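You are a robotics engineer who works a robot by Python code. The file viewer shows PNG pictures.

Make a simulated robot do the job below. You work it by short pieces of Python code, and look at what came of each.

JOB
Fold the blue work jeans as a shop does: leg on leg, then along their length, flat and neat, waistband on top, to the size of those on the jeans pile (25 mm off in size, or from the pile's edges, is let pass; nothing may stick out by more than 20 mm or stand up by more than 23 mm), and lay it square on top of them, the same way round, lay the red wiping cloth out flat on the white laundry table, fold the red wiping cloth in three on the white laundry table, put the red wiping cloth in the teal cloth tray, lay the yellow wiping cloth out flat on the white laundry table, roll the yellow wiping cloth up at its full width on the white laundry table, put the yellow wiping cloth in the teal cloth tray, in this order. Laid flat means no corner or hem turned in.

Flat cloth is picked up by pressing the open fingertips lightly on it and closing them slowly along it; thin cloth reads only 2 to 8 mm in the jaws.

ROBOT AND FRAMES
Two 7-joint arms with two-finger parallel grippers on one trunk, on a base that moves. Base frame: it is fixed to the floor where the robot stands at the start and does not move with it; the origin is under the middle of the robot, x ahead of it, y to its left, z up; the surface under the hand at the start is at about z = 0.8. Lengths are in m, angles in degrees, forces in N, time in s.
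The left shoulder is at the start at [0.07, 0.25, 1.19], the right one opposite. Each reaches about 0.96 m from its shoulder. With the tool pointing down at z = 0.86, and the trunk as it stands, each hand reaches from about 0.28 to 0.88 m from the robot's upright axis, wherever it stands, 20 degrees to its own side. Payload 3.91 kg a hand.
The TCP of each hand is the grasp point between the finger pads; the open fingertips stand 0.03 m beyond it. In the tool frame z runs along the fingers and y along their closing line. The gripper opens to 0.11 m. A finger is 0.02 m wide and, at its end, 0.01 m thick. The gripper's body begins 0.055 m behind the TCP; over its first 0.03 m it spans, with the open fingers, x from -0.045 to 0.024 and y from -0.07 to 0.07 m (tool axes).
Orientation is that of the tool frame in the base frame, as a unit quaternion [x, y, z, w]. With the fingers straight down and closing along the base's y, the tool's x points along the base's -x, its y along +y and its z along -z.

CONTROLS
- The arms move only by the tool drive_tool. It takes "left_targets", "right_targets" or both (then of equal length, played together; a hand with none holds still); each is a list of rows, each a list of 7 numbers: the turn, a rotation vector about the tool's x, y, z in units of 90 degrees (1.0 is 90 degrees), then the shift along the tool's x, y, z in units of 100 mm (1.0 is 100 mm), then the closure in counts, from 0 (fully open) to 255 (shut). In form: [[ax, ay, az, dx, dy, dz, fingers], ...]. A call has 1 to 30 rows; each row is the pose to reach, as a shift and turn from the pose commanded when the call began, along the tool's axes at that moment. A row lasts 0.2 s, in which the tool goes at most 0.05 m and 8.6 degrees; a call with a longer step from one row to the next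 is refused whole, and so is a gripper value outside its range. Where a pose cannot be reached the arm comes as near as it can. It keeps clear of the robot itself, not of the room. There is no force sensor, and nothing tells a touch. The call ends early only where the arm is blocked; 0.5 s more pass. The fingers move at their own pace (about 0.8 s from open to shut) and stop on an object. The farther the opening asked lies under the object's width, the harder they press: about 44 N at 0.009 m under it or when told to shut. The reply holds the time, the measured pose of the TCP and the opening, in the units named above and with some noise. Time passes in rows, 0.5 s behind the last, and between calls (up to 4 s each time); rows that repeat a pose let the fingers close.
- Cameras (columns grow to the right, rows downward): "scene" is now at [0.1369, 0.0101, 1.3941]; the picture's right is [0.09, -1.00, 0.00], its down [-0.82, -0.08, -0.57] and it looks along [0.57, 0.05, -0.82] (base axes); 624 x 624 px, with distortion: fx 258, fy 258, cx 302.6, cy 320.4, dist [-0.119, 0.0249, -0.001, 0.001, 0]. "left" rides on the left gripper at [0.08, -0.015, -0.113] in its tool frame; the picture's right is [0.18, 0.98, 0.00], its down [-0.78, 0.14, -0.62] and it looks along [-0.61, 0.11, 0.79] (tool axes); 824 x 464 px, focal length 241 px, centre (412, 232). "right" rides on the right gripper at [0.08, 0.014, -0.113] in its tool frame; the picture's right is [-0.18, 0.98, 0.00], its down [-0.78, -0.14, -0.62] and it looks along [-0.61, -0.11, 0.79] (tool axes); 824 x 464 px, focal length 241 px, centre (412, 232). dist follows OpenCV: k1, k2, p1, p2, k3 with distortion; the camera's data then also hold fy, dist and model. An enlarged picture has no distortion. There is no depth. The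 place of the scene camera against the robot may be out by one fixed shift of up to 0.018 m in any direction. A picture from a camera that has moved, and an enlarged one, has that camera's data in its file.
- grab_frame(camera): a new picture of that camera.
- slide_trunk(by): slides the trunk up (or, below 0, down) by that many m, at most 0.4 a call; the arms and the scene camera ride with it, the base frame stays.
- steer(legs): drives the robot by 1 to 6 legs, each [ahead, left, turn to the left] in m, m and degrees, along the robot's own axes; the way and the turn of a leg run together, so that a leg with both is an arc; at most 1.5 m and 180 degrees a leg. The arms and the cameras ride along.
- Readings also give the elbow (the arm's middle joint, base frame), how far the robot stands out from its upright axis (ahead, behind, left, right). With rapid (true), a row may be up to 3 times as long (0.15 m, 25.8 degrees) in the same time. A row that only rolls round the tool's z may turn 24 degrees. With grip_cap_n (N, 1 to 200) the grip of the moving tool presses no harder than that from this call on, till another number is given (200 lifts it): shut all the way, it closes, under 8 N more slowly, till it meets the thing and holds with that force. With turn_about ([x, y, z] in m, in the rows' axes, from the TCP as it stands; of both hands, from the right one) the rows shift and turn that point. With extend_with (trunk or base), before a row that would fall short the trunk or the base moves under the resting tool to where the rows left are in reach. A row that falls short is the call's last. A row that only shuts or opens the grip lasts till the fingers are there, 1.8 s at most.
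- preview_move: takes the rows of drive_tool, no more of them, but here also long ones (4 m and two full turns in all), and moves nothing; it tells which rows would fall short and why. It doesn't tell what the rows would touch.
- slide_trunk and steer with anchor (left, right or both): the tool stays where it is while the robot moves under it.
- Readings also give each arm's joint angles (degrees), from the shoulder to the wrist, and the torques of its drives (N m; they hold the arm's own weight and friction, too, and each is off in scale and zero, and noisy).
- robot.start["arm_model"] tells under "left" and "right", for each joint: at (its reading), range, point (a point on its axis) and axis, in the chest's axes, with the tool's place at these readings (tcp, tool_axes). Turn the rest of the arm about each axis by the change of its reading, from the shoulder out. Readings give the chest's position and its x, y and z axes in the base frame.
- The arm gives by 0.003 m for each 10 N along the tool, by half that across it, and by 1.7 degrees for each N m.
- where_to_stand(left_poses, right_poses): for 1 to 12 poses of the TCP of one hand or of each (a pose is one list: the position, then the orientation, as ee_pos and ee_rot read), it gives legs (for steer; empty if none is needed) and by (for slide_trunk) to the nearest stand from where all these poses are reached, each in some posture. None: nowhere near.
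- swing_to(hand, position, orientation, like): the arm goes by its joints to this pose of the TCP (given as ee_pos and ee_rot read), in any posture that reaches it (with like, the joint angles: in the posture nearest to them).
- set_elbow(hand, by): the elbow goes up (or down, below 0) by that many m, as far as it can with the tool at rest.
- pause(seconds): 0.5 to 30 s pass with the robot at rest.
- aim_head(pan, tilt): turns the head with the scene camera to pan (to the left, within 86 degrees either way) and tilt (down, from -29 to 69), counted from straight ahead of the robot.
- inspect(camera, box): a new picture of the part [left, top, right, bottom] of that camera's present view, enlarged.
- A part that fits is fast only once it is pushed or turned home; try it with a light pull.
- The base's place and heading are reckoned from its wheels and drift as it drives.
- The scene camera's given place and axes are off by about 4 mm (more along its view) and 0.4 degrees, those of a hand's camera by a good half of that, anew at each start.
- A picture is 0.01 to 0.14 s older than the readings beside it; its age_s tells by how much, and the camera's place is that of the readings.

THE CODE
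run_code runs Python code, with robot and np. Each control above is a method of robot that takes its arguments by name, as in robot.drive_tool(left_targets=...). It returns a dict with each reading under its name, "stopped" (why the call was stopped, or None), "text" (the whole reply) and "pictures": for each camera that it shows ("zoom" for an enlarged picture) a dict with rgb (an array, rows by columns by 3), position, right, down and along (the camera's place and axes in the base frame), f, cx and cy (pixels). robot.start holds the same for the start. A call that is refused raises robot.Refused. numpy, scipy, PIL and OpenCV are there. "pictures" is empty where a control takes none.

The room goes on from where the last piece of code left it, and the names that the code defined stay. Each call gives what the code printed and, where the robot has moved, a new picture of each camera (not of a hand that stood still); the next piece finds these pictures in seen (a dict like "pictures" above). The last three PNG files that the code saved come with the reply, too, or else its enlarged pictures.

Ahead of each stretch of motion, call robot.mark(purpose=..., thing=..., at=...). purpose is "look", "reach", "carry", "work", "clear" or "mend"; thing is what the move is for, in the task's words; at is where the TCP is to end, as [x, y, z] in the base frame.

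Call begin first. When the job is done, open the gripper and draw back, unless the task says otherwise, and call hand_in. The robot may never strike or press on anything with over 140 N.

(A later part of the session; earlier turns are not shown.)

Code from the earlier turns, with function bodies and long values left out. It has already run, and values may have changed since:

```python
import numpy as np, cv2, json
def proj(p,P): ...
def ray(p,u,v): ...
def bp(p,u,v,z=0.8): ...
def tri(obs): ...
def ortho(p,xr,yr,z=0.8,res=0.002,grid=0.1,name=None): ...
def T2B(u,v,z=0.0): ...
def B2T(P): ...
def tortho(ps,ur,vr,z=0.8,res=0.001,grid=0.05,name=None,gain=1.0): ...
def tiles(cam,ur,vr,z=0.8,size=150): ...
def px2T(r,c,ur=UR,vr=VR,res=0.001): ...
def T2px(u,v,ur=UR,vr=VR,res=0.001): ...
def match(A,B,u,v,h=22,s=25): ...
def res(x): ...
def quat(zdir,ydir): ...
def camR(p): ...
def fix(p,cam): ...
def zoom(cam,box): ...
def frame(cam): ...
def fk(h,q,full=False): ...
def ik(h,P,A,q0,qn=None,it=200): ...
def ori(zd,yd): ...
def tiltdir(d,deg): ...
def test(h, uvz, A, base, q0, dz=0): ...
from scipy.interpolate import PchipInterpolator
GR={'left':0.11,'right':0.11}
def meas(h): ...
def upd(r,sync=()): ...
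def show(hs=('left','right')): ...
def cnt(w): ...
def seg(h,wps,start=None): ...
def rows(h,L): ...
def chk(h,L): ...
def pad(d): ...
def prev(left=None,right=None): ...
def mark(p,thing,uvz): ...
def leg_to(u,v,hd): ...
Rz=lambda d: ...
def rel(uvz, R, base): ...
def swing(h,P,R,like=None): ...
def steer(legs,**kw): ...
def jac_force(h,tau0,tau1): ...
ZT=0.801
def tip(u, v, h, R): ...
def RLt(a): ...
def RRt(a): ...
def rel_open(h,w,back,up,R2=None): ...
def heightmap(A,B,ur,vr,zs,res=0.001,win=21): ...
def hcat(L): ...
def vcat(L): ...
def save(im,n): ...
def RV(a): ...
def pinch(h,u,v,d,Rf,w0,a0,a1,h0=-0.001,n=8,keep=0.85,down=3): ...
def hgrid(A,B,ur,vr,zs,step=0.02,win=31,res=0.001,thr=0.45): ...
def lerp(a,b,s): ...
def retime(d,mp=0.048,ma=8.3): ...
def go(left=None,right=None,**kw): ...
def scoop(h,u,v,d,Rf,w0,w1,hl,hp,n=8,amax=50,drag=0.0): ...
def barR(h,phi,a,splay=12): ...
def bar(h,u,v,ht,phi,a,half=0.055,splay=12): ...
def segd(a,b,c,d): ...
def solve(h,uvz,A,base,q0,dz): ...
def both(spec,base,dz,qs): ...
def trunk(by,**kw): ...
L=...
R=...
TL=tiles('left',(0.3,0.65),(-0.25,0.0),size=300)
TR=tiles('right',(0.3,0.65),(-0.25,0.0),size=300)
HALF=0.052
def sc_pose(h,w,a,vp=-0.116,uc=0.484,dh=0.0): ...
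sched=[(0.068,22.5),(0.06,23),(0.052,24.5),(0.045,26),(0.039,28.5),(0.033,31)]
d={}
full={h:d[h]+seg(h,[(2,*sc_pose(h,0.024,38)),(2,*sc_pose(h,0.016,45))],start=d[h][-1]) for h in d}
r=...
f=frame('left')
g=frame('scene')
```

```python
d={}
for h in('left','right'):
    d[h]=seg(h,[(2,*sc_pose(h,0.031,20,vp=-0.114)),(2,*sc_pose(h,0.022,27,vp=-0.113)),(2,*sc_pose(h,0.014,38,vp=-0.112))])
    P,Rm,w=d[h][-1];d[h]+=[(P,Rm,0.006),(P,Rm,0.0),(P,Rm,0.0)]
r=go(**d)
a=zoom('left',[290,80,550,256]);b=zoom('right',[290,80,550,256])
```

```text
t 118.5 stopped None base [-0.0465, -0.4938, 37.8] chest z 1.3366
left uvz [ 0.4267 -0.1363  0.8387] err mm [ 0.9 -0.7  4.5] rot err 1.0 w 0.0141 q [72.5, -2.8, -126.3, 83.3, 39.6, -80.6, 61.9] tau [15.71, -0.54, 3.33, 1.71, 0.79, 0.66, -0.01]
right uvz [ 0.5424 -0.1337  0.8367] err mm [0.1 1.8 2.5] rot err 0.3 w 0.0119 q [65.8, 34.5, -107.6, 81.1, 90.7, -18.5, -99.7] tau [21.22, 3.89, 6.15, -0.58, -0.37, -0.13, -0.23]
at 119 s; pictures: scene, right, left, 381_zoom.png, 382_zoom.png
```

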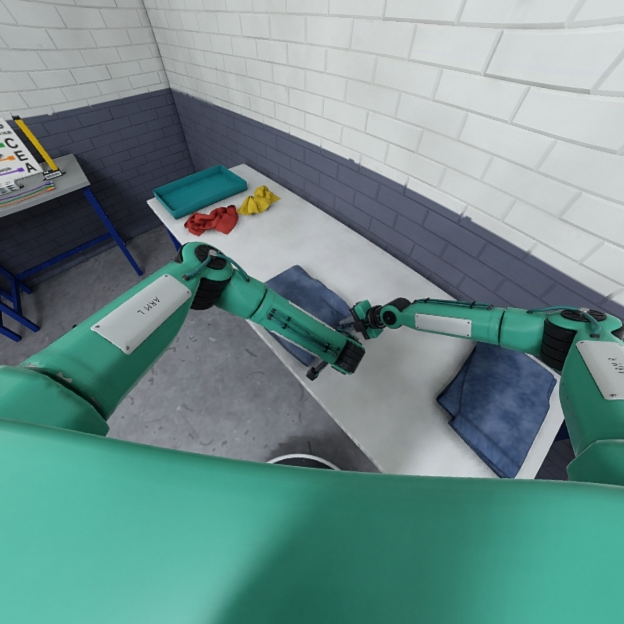

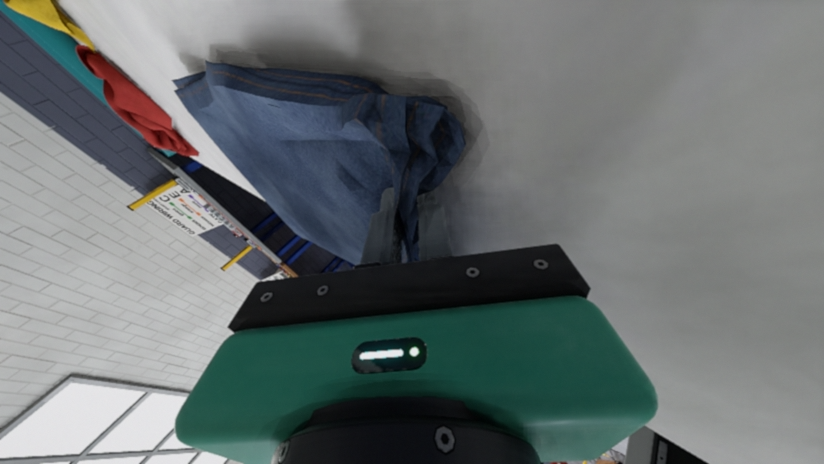

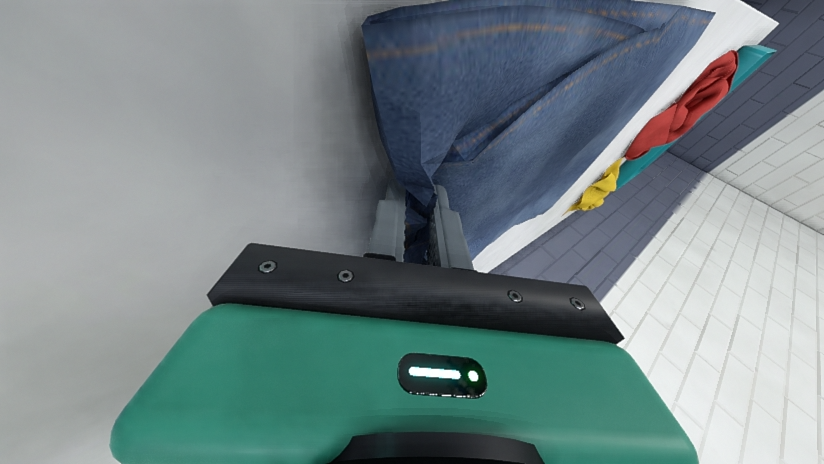

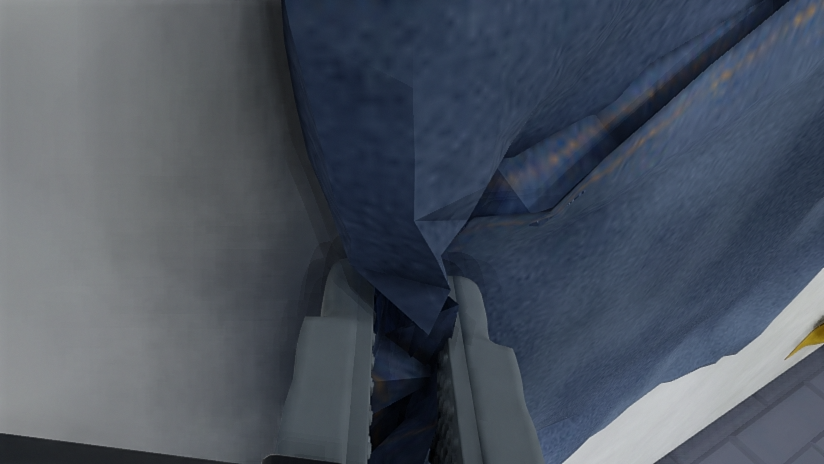

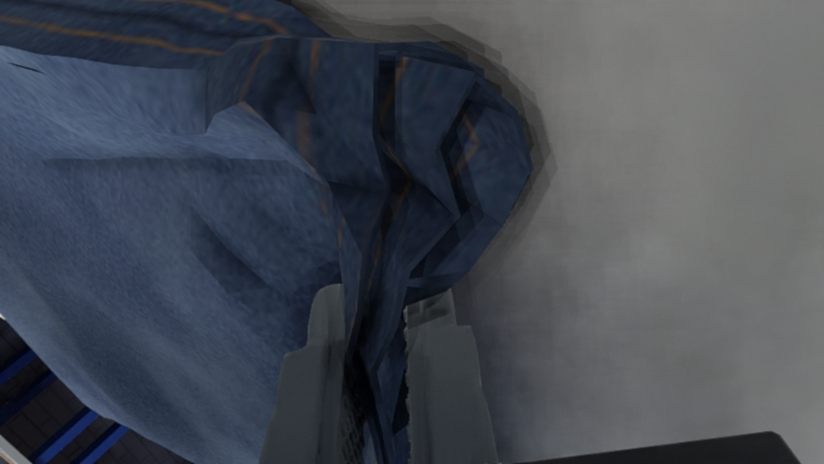

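```python
def barseg(wps,half=None):
    half=HALF if half is None else half
    # wps: (rows,u,v,h,phi,tilt); starts from BAR
    global BAR
    ts=np.r_[0,np.cumsum([w[0] for w in wps])];X=np.array([BAR]+[w[1:] for w in wps],float)
    Y=PchipInterpolator(ts,X)(np.arange(1,ts[-1]+1)) if len(wps)>1 else X[0]+(X[1]-X[0])*np.arange(1,ts[-1]+1)[:,None]/ts[-1]
    return {h:[(T2B(*bar(h,*y,half=half)[0]),bar(h,*y,half=half)[1],GR[h]) for y in Y] for h in('left','right')},tuple(X[-1])
BAR=(0.484,-0.1175,0.012,90,38)
d,B1=barseg([(3,0.484,-0.112,0.05,90,42),(4,0.484,-0.085,0.16,90,38)])
r=prev(**d)
mark('carry','blue work jeans',(0.43,-0.10,0.98))
if 'every row' in r['text']: r=go(**d);BAR=B1
a=zoom('left',[250,0,590,256]);b=zoom('right',[250,0,590,256]);c=zoom('scene',[230,230,400,400])
```

```text
{'left': (np.float64(0.0362), np.float64(2.1)), 'right': (np.float64(0.0362), np.float64(2.1))} 7
every row is in reach
t 120.5 stopped None base [-0.0466, -0.4939, 37.8] chest z 1.3337
left uvz [ 0.4256 -0.1031  0.9817] err mm [-0.2 -0.1 -2.4] rot err 0.2 w 0.0129 q [87.0, 5.2, -118.2, 98.9, 49.2, -87.1, 56.4] tau [23.89, 0.88, 8.77, 1.59, -0.62, -0.72, 0.03]
right uvz [ 0.541  -0.1018  0.9837] err mm [-1.2  1.2 -0.4] rot err 0.3 w 0.0114 q [80.5, 37.3, -106.8, 92.9, 87.8, -29.0, -85.8] tau [25.41, 3.71, 10.83, -1.04, -0.4, 0.65, -0.2]
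at 121 s; pictures: scene, right, left, 386_zoom.png, 387_zoom.png, 388_zoom.png
```

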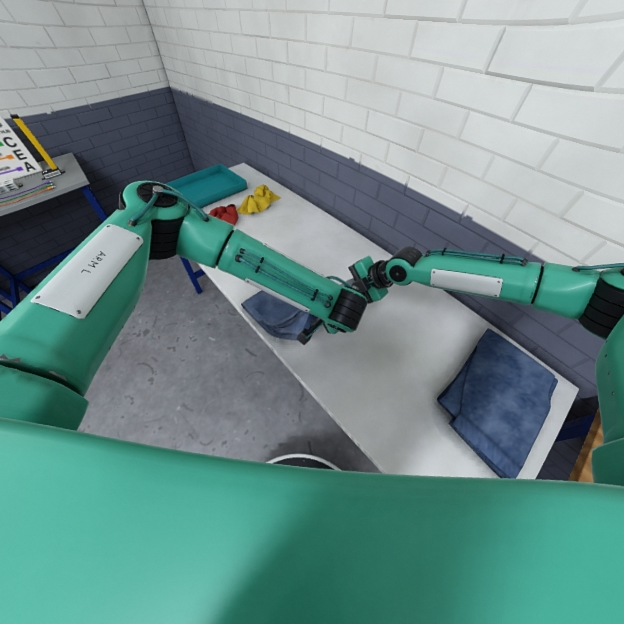

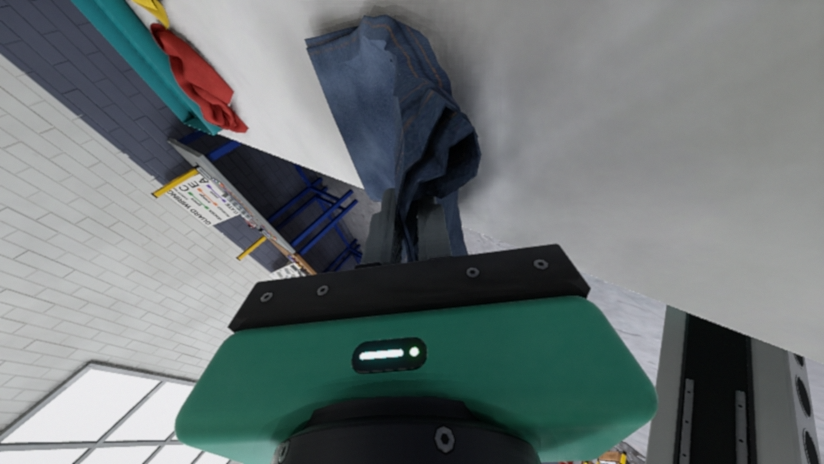

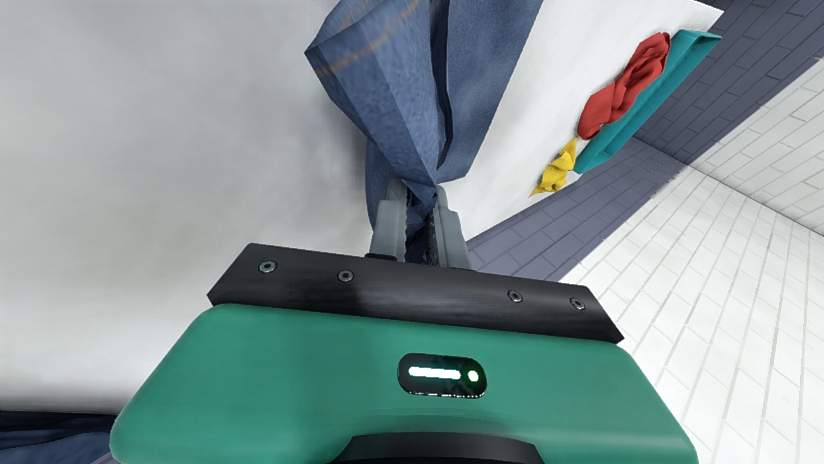

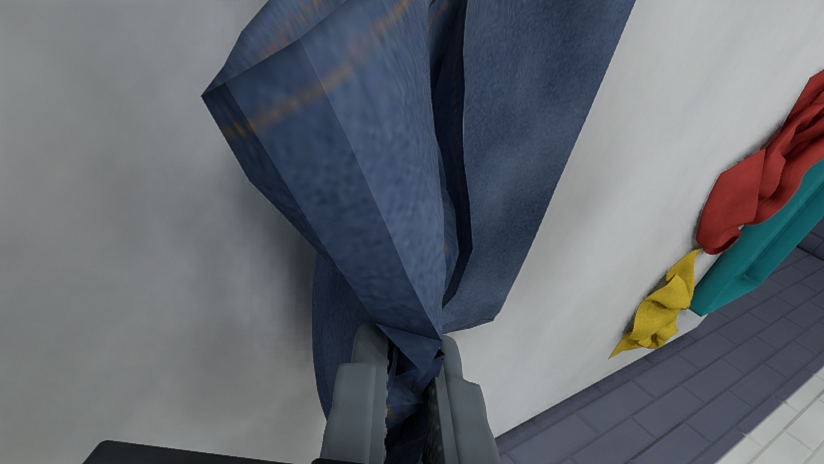

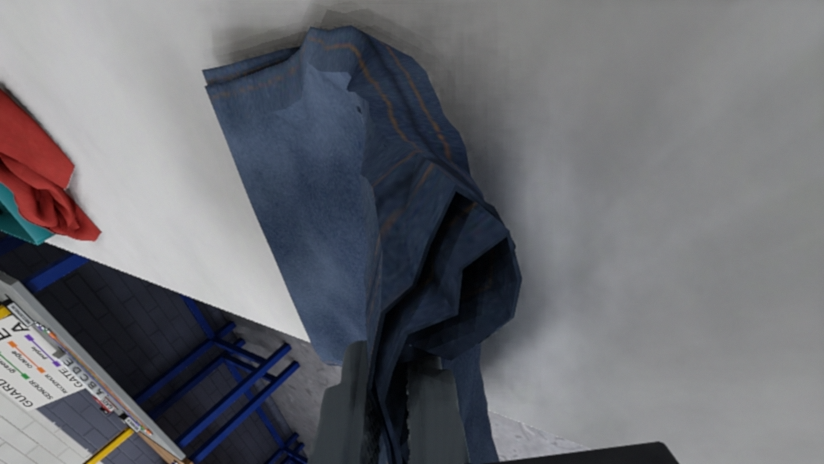

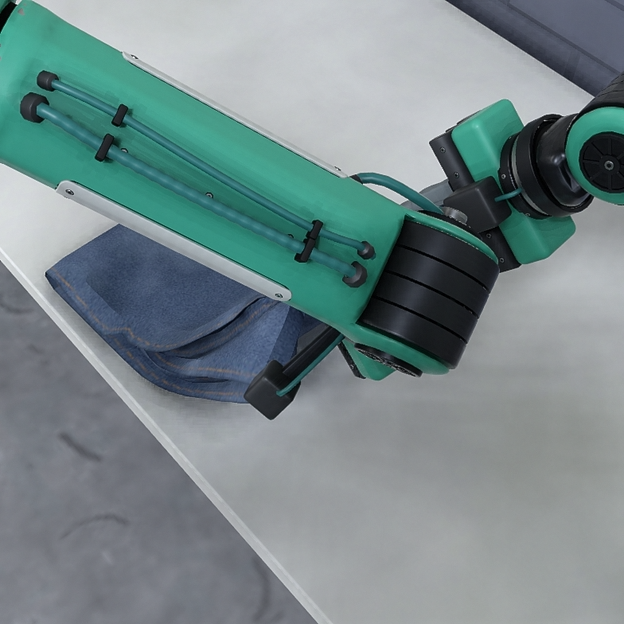

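```python
d,B1=barseg([(5,0.486,-0.06,0.31,90,30),(5,0.487,-0.05,0.42,80,25),(7,0.48,-0.05,0.44,45,25)])
r=prev(**d)
mark('carry','blue work jeans',(0.44,-0.02,1.27))
if 'every row' in r['text']: r=go(**d);BAR=B1
```

```text
{'left': (np.float64(0.0346), np.float64(6.6)), 'right': (np.float64(0.0346), np.float64(6.6))} 17
every row is in reach
t 125.5 stopped None base [-0.0465, -0.4939, 37.8] chest z 1.337
left uvz [ 0.4284 -0.014   1.2667] err mm [-1.6  3.6 -0.9] rot err 0.6 w 0.0127 q [103.9, 31.1, -92.5, 103.5, 82.3, -72.5, -17.1] tau [25.74, 1.52, 11.9, -2.44, -0.94, 0.22, -0.14]
right uvz [ 0.5104 -0.0968  1.2668] err mm [-2.   3.1 -0.8] rot err 0.3 w 0.0106 q [115.5, 30.8, -107.1, 104.1, 89.6, -61.8, -17.7] tau [24.16, 1.69, 9.46, -5.88, -0.78, -0.35, -0.03]
at 126 s; pictures: scene, right, left
```

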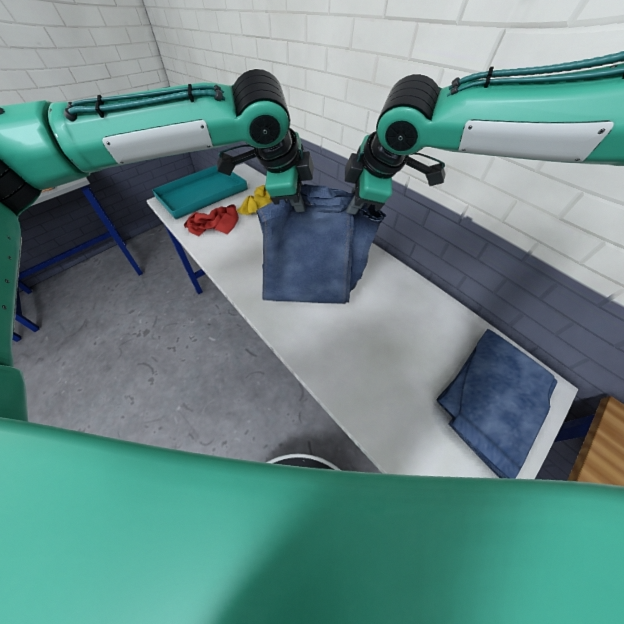

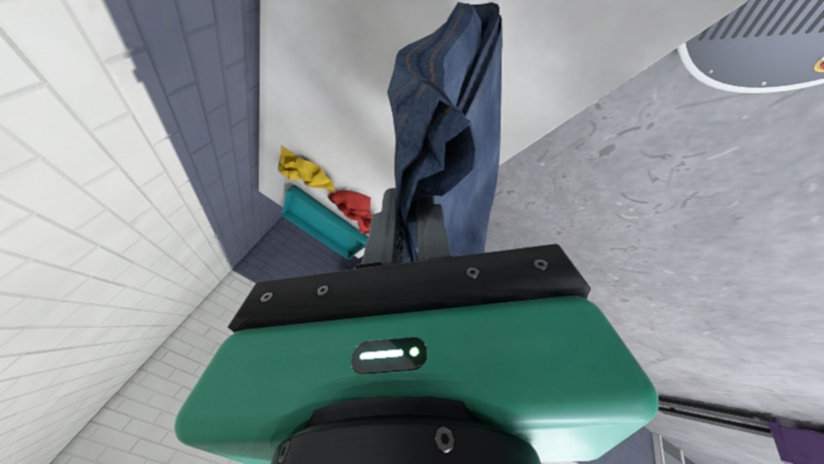

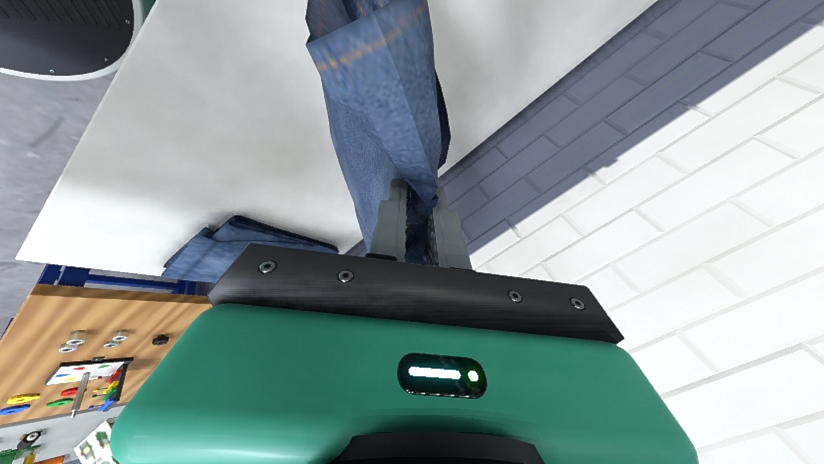

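```python
mark('carry','blue work jeans',(0.66,-0.55,1.27))
steer([leg_to(0.02,-0.60,0)])
TS=tiles('scene',(0.45,1.0),(-0.85,-0.4))
tortho(TS,(0.45,1.0),(-0.85,-0.4),z=0.843,res=0.0006,name='o1.png');
```

```text
t 128.7 stopped None base [-0.0552, -0.5923, -8.2] chest z 1.338
left uvz [ 0.6506 -0.5472  1.2664] err mm [0. 0. 0.] rot err 0.0 w 0.0126 q [103.9, 31.1, -92.6, 103.5, 82.2, -72.5, -17.0] tau [26.93, 1.51, 11.47, -2.3, -1.02, 0.19, -0.08]
right uvz [ 0.6492 -0.6635  1.2671] err mm [0. 0. 0.] rot err 0.0 w 0.0099 q [115.4, 30.7, -107.0, 104.0, 89.6, -61.8, -18.0] tau [24.28, 0.93, 9.51, -5.23, -0.95, -0.29, -0.01]
at 130 s; pictures: scene, right, left, o1.png
```

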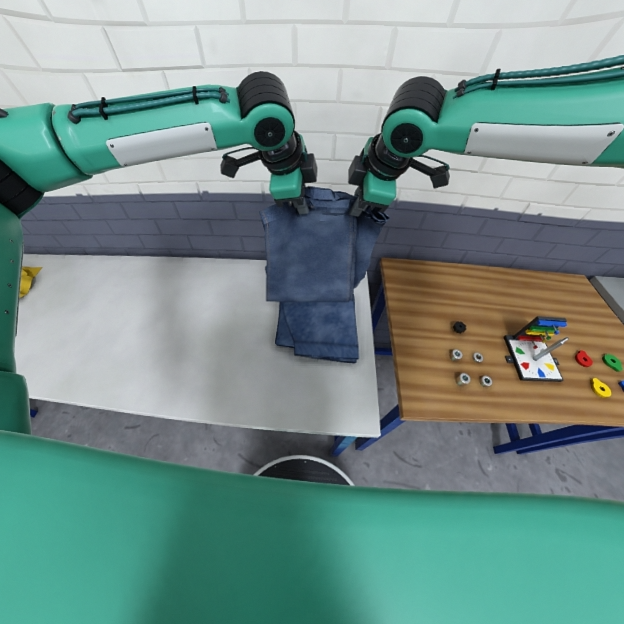

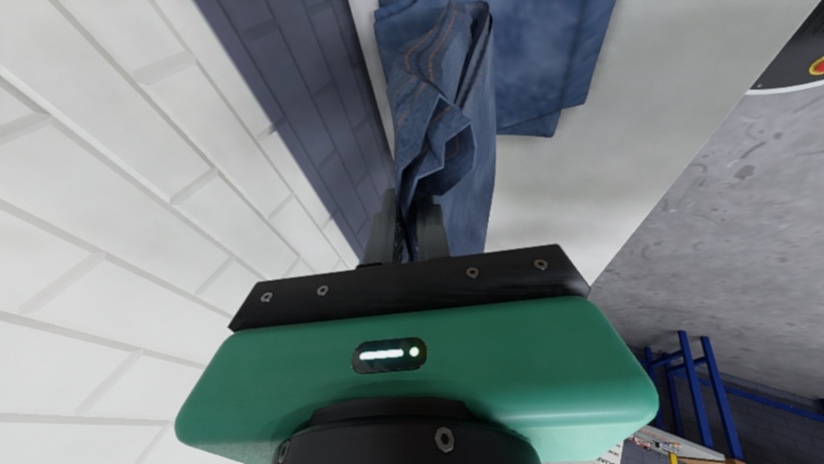

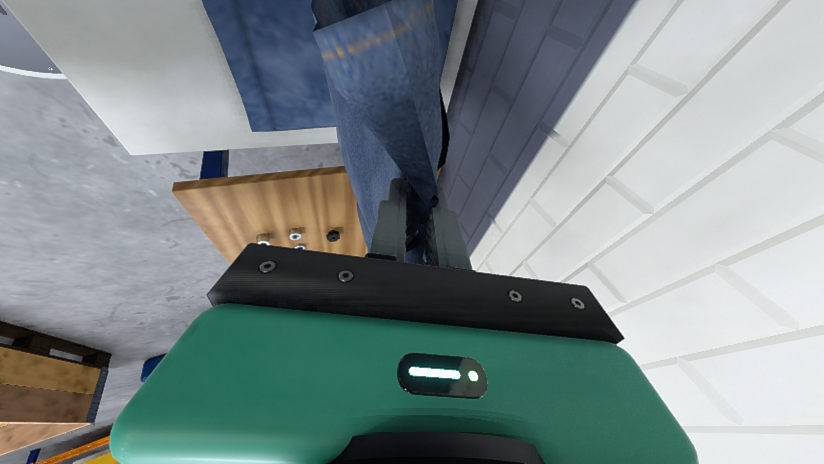

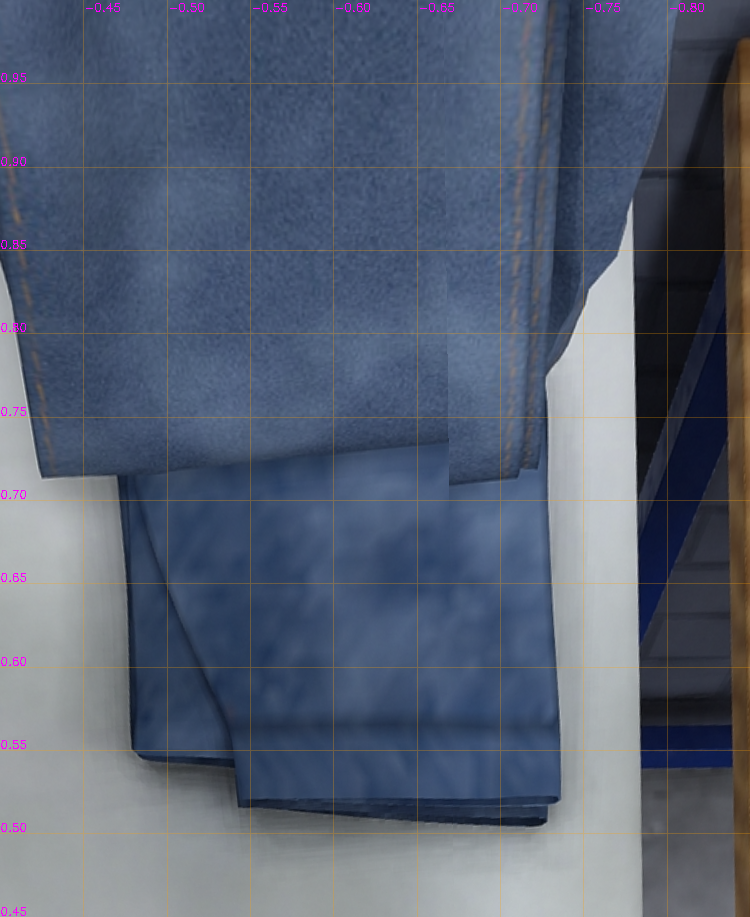

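```python
Pl,Rl=meas('left');Pr,Rr=meas('right');c=B2T((Pl+0.03*Rl[:,2]+Pr+0.03*Rr[:,2])/2);dd=B2T(Pl-Pr)
BAR=(c[0],c[1],c[2]-ZT,np.degrees(np.arctan2(-dd[0],dd[1])),25);print(BAR)
d,B1=barseg([(5,0.79,-0.612,0.425,1.2,25),(5,0.892,-0.617,0.395,1.2,25),(3,0.892,-0.617,0.355,1.2,26),(3,0.845,-0.618,0.305,1.2,32),(3,0.775,-0.619,0.25,1.2,38)])
r=prev(**d)
mark('carry','blue work jeans',(0.76,-0.56,1.07))
if 'every row' in r['text']: r=go(**d);BAR=B1
c=zoom('scene',[230,190,410,370])
```

```text
(np.float64(0.6622643929373043), np.float64(-0.6054508994118473), np.float64(0.4391705291601843), np.float64(-0.7042531233625814), 25)
{'left': (np.float64(0.0332), np.float64(2.3)), 'right': (np.float64(0.0332), np.float64(2.3))} 19
every row is in reach
t 136.0 stopped None base [-0.0552, -0.5923, -8.2] chest z 1.3346
left uvz [ 0.754  -0.5629  1.072 ] err mm [-1.7 -1.8 -2.1] rot err 0.4 w 0.0123 q [87.5, 23.6, -103.2, 88.3, 51.9, -52.9, -10.7] tau [28.14, 1.47, 11.18, -0.58, -0.95, 0.06, -0.03]
right uvz [ 0.7584 -0.678   1.0754] err mm [ 0.3 -0.4  1.3] rot err 0.4 w 0.0102 q [96.3, 25.9, -116.0, 89.6, 57.3, -41.2, -10.5] tau [26.79, 1.15, 8.73, -3.37, -0.86, -0.07, -0.16]
at 136 s; pictures: scene, right, left, 402_zoom.png
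```

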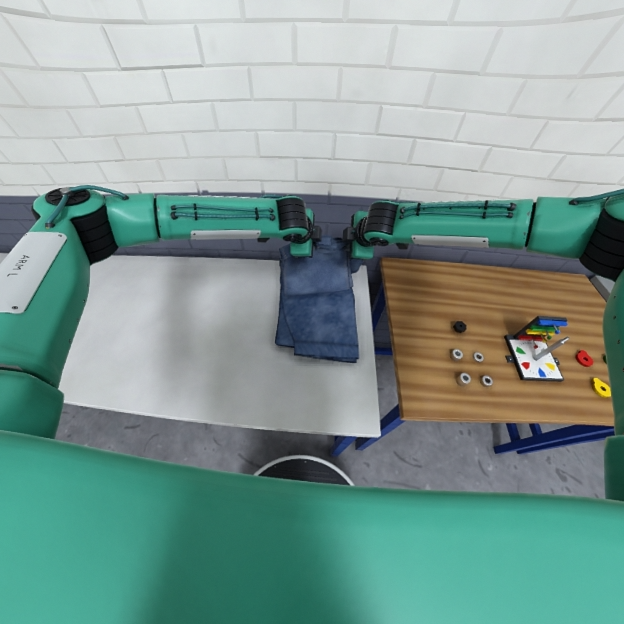

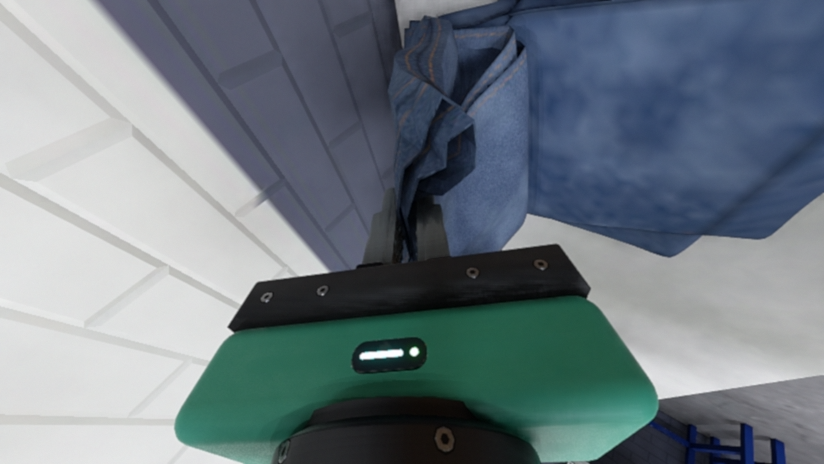

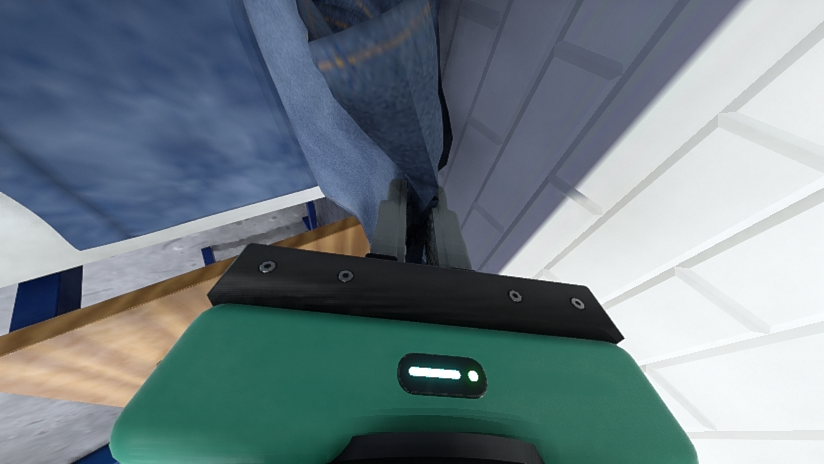

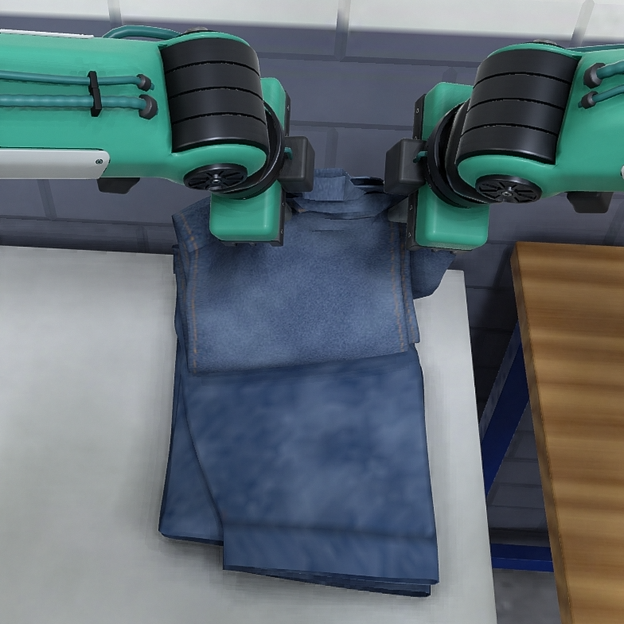

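```python
d,B1=barseg([(3,0.70,-0.620,0.195,1.2,43),(3,0.635,-0.621,0.135,1.2,49),(3,0.597,-0.622,0.088,1.2,55)])
r=prev(**d)
mark('carry','blue work jeans',(0.57,-0.565,0.905))
if 'every row' in r['text']: r=go(**d);BAR=B1
TS=tiles('scene',(0.45,1.0),(-0.85,-0.4))
tortho(TS,(0.45,1.0),(-0.85,-0.4),z=0.87,res=0.0006,name='o1.png');
```

```text
{'left': (np.float64(0.0324), np.float64(2.0)), 'right': (np.float64(0.0324), np.float64(2.0))} 9
every row is in reach
t 139.0 stopped None base [-0.0552, -0.5923, -8.2] chest z 1.3386
left uvz [ 0.5703 -0.5681  0.9063] err mm [-1.4 -3.8  0.5] rot err 0.4 w 0.0122 q [63.1, 25.9, -112.1, 107.0, -6.4, -70.2, 22.5] tau [17.99, 1.91, 6.17, 4.64, -0.42, -0.13, 0.02]
right uvz [ 0.5745 -0.6819  0.9055] err mm [ 0.3 -1.2 -0.3] rot err 0.4 w 0.0101 q [67.8, 31.7, -117.9, 109.2, -8.6, -63.1, 25.3] tau [19.84, 1.9, 8.09, 2.41, -1.0, -0.67, -0.21]
at 140 s; pictures: scene, right, left, o1.png
```

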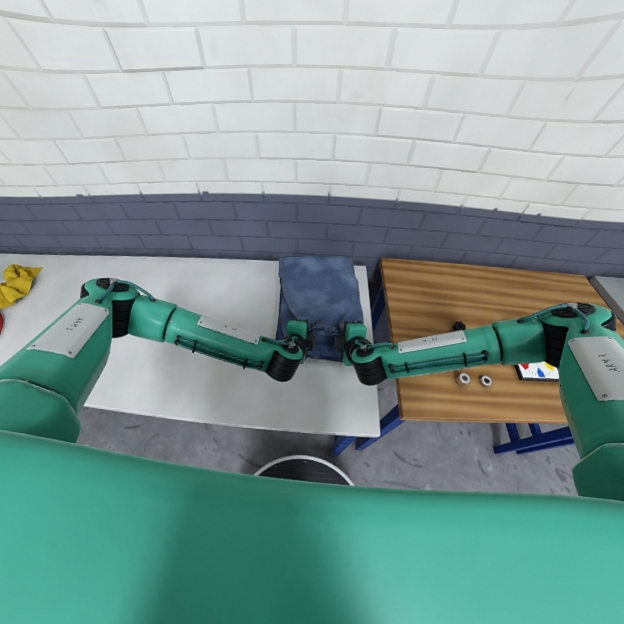

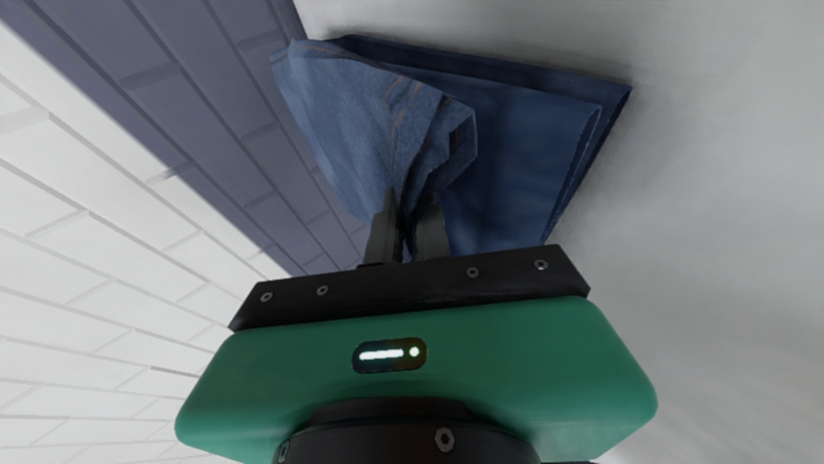

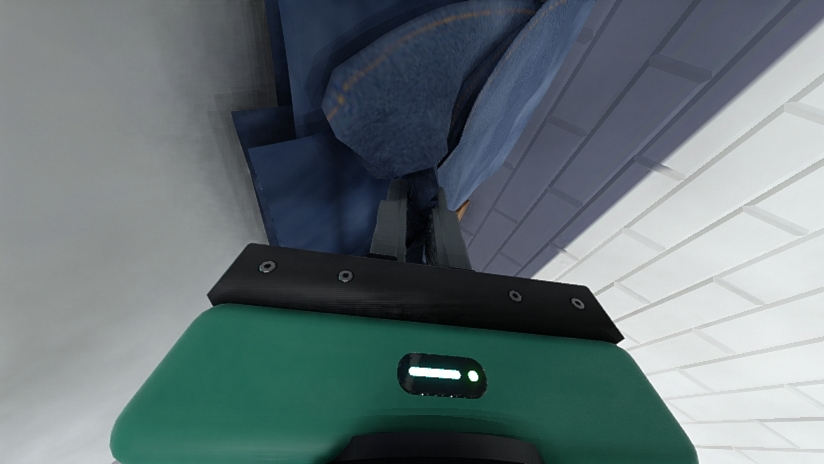

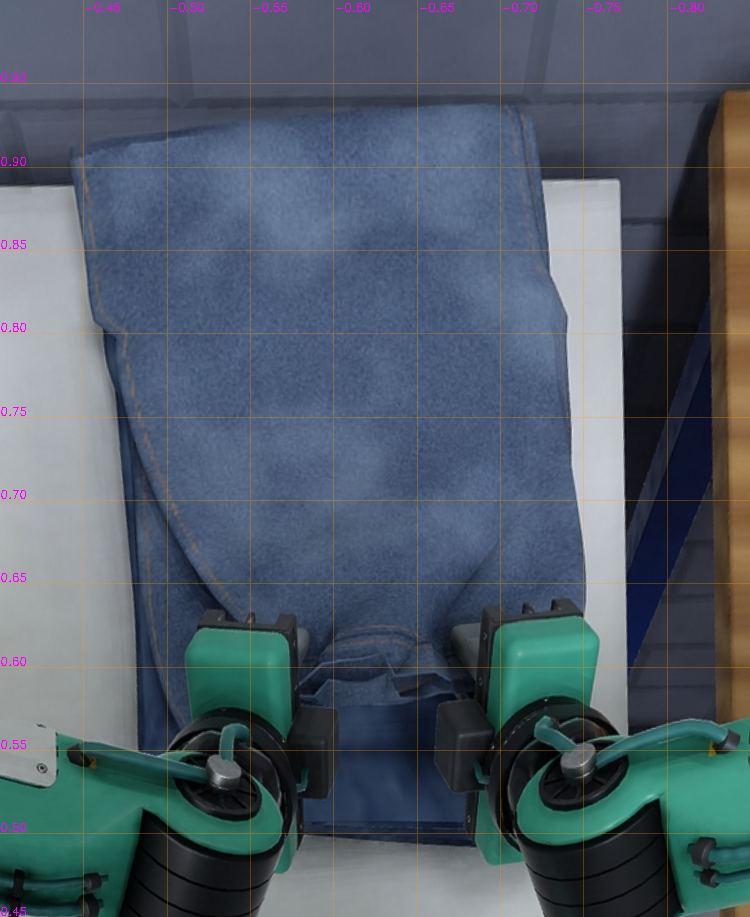

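```python
d,B1=barseg([(5,0.562,-0.617,0.098,-1.5,60)])
r=prev(**d)
if 'every row' in r['text']: r=go(**d);BAR=B1
TS=tiles('scene',(0.45,1.0),(-0.85,-0.4))
tortho(TS,(0.45,1.0),(-0.85,-0.4),z=0.872,res=0.0006,name='o1.png');
```

```text
{'left': (np.float64(0.007), np.float64(1.1)), 'right': (np.float64(0.0081), np.float64(1.1))} 5
every row is in reach
t 140.9 stopped None base [-0.0552, -0.5922, -8.2] chest z 1.3368
left uvz [ 0.5379 -0.5596  0.9141] err mm [-0.2 -1.5  0.4] rot err 0.7 w 0.0119 q [62.0, 27.9, -115.0, 112.5, -14.5, -74.2, 23.6] tau [18.42, 2.43, 6.88, 5.52, -0.93, -0.47, -0.04]
right uvz [ 0.5355 -0.6741  0.9137] err mm [0.4 0.4 0. ] rot err 0.2 w 0.0098 q [64.3, 30.8, -118.4, 114.2, -15.3, -75.0, 27.1] tau [17.75, 2.84, 6.35, 3.22, -1.15, -0.89, -0.24]
at 141 s; pictures: scene, right, left, o1.png
```

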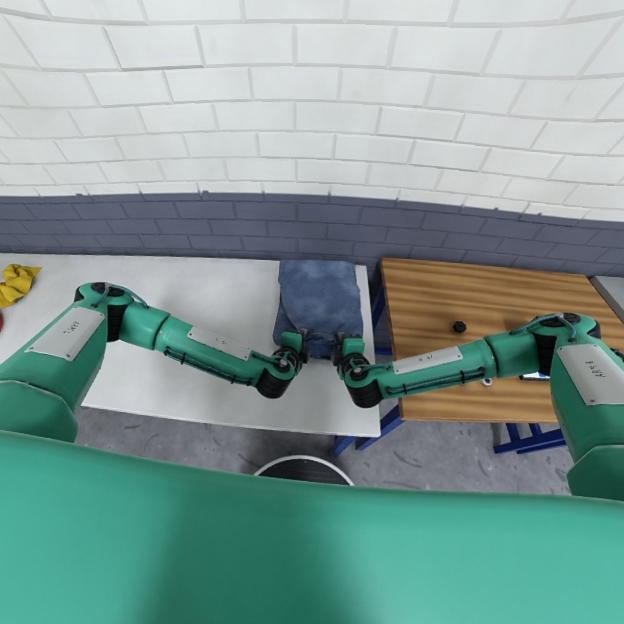

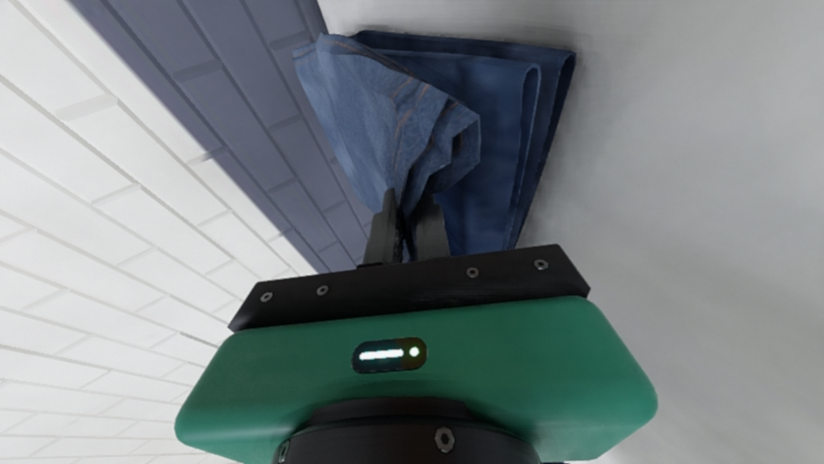

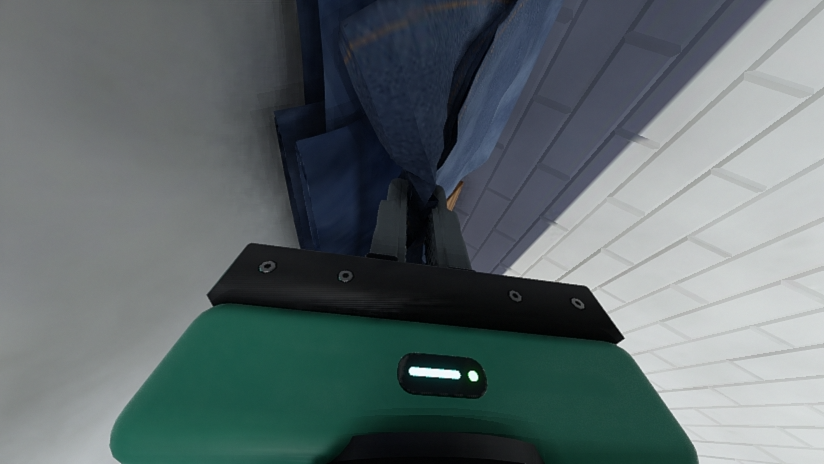

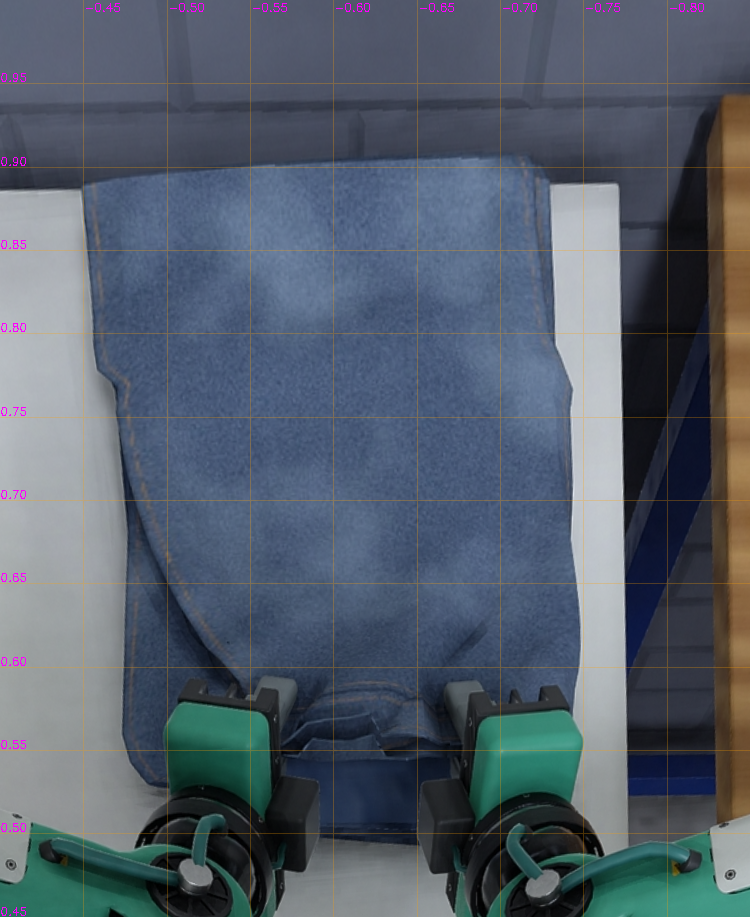

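```python
d,B1=barseg([(4,0.560,-0.616,0.056,-1.0,62)])
for h in d:
    P,Rm,_=d[h][-1];y=Rm[:,1]*np.sign(Rm[2,1]);p1=B2T(P+y*0.017)
    s=1 if h=='left' else -1
    d[h]+=seg(h,[(3,tuple(p1),None,0.05),(4,tuple(p1+[-0.06,0,0.0]),None,None),(4,tuple(p1+[-0.085,s*0.07,0.07]),barR(h,0,45),None)],start=d[h][-1])
r=prev(**d)
mark('clear','blue work jeans',(0.45,-0.49,0.955))
if 'every row' in r['text']: r=go(**d)
TS=tiles('scene',(0.45,1.0),(-0.85,-0.4))
tortho(TS,(0.45,1.0),(-0.85,-0.4),z=0.872,res=0.0006,name='o1.png');
```

```text
{'left': (np.float64(0.0365), np.float64(4.3)), 'right': (np.float64(0.0365), np.float64(4.3))} 15
every row is in reach
t 145.2 stopped None base [-0.0552, -0.5923, -8.2] chest z 1.3383
left uvz [ 0.457  -0.4913  0.9565] err mm [-1.1 -3.8  0.7] rot err 0.1 w 0.0501 q [65.6, 40.7, -115.4, 131.3, -0.9, -75.7, 19.7] tau [15.72, 4.13, 5.65, 5.74, -0.87, -0.08, 0.07]
right uvz [ 0.4548 -0.7455  0.9563] err mm [-1.3 -1.6  0.5] rot err 0.3 w 0.0505 q [70.5, 45.8, -121.4, 132.8, -3.4, -70.6, 22.2] tau [15.16, 3.29, 5.27, 3.91, -0.92, -0.38, -0.2]
at 145 s; pictures: scene, right, left, o1.png
```

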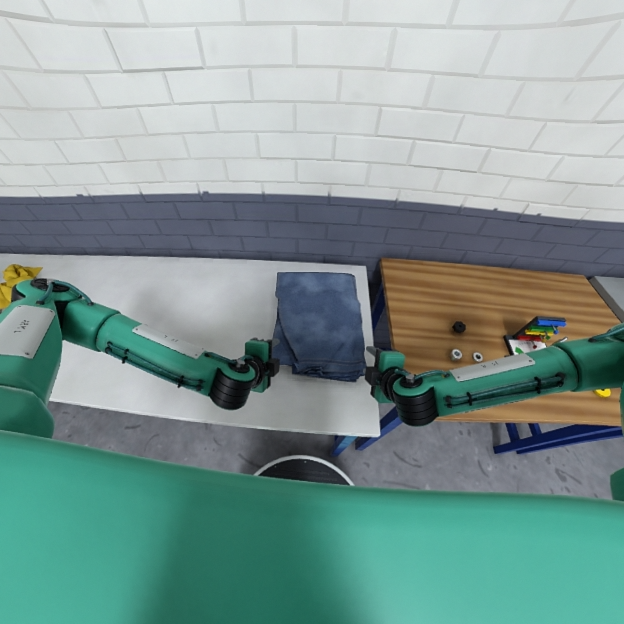

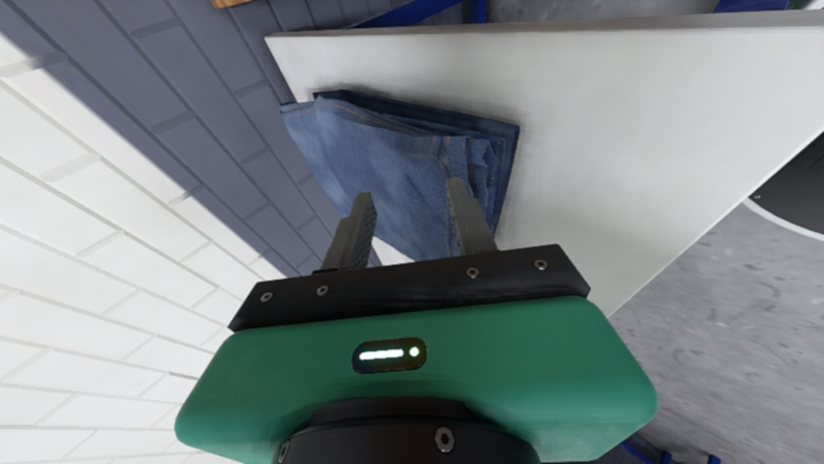

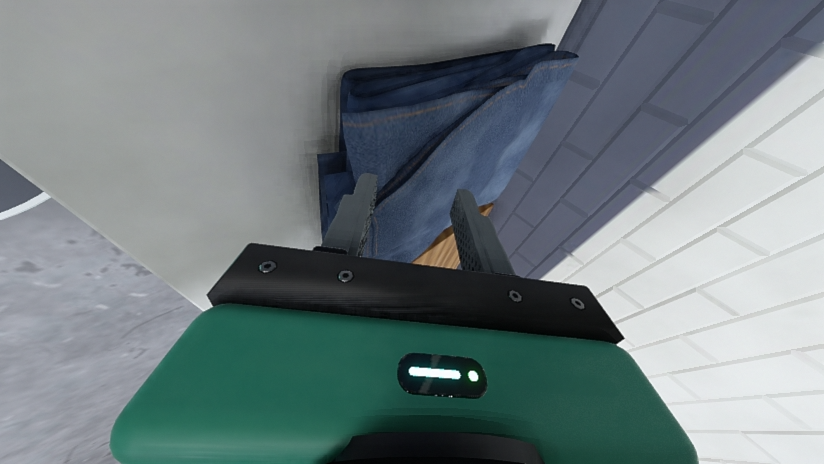

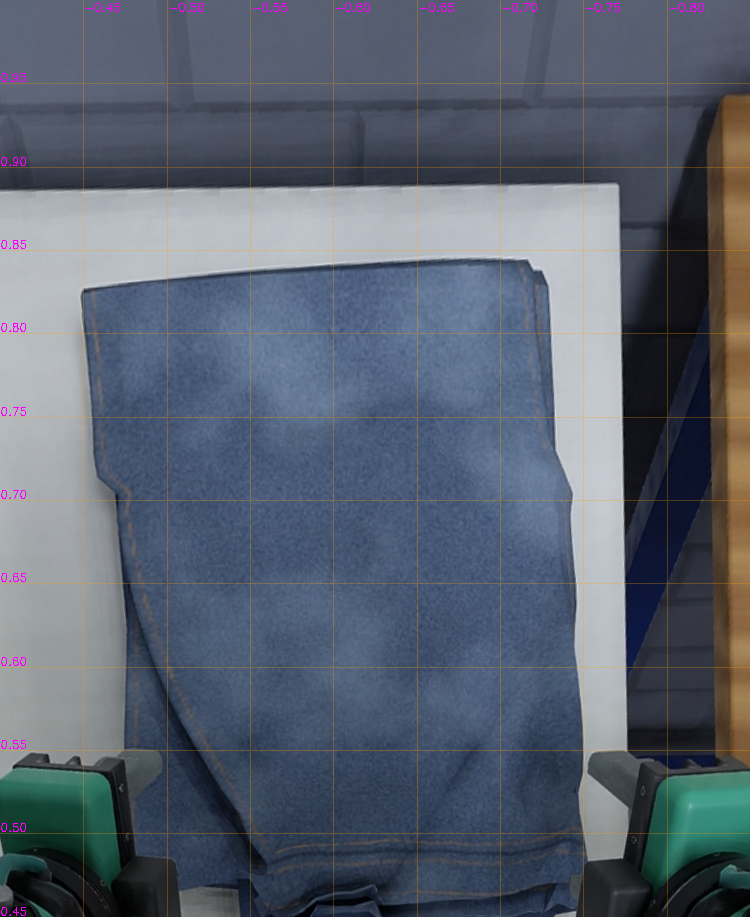

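```python
TS=tiles('scene',(0.38,0.92),(-0.8,-0.42),size=110)
TL=tiles('left',(0.4,0.88),(-0.76,-0.44),size=260);TR=tiles('right',(0.4,0.88),(-0.76,-0.44),size=260)
save(hcat([tortho(TS,(0.38,0.92),(-0.8,-0.42),z=0.843,res=0.0006,gain=1.3),tortho(TS,(0.38,0.92),(-0.8,-0.42),z=0.872,res=0.0006,gain=1.3)]),'o1.png')
save(zoom('left',[290,20,600,240])['rgb'],'o2.png');save(zoom('right',[250,60,560,260])['rgb'],'o3.png')
```

```text
at 145 s; pictures: o1.png, o2.png, o3.png
```

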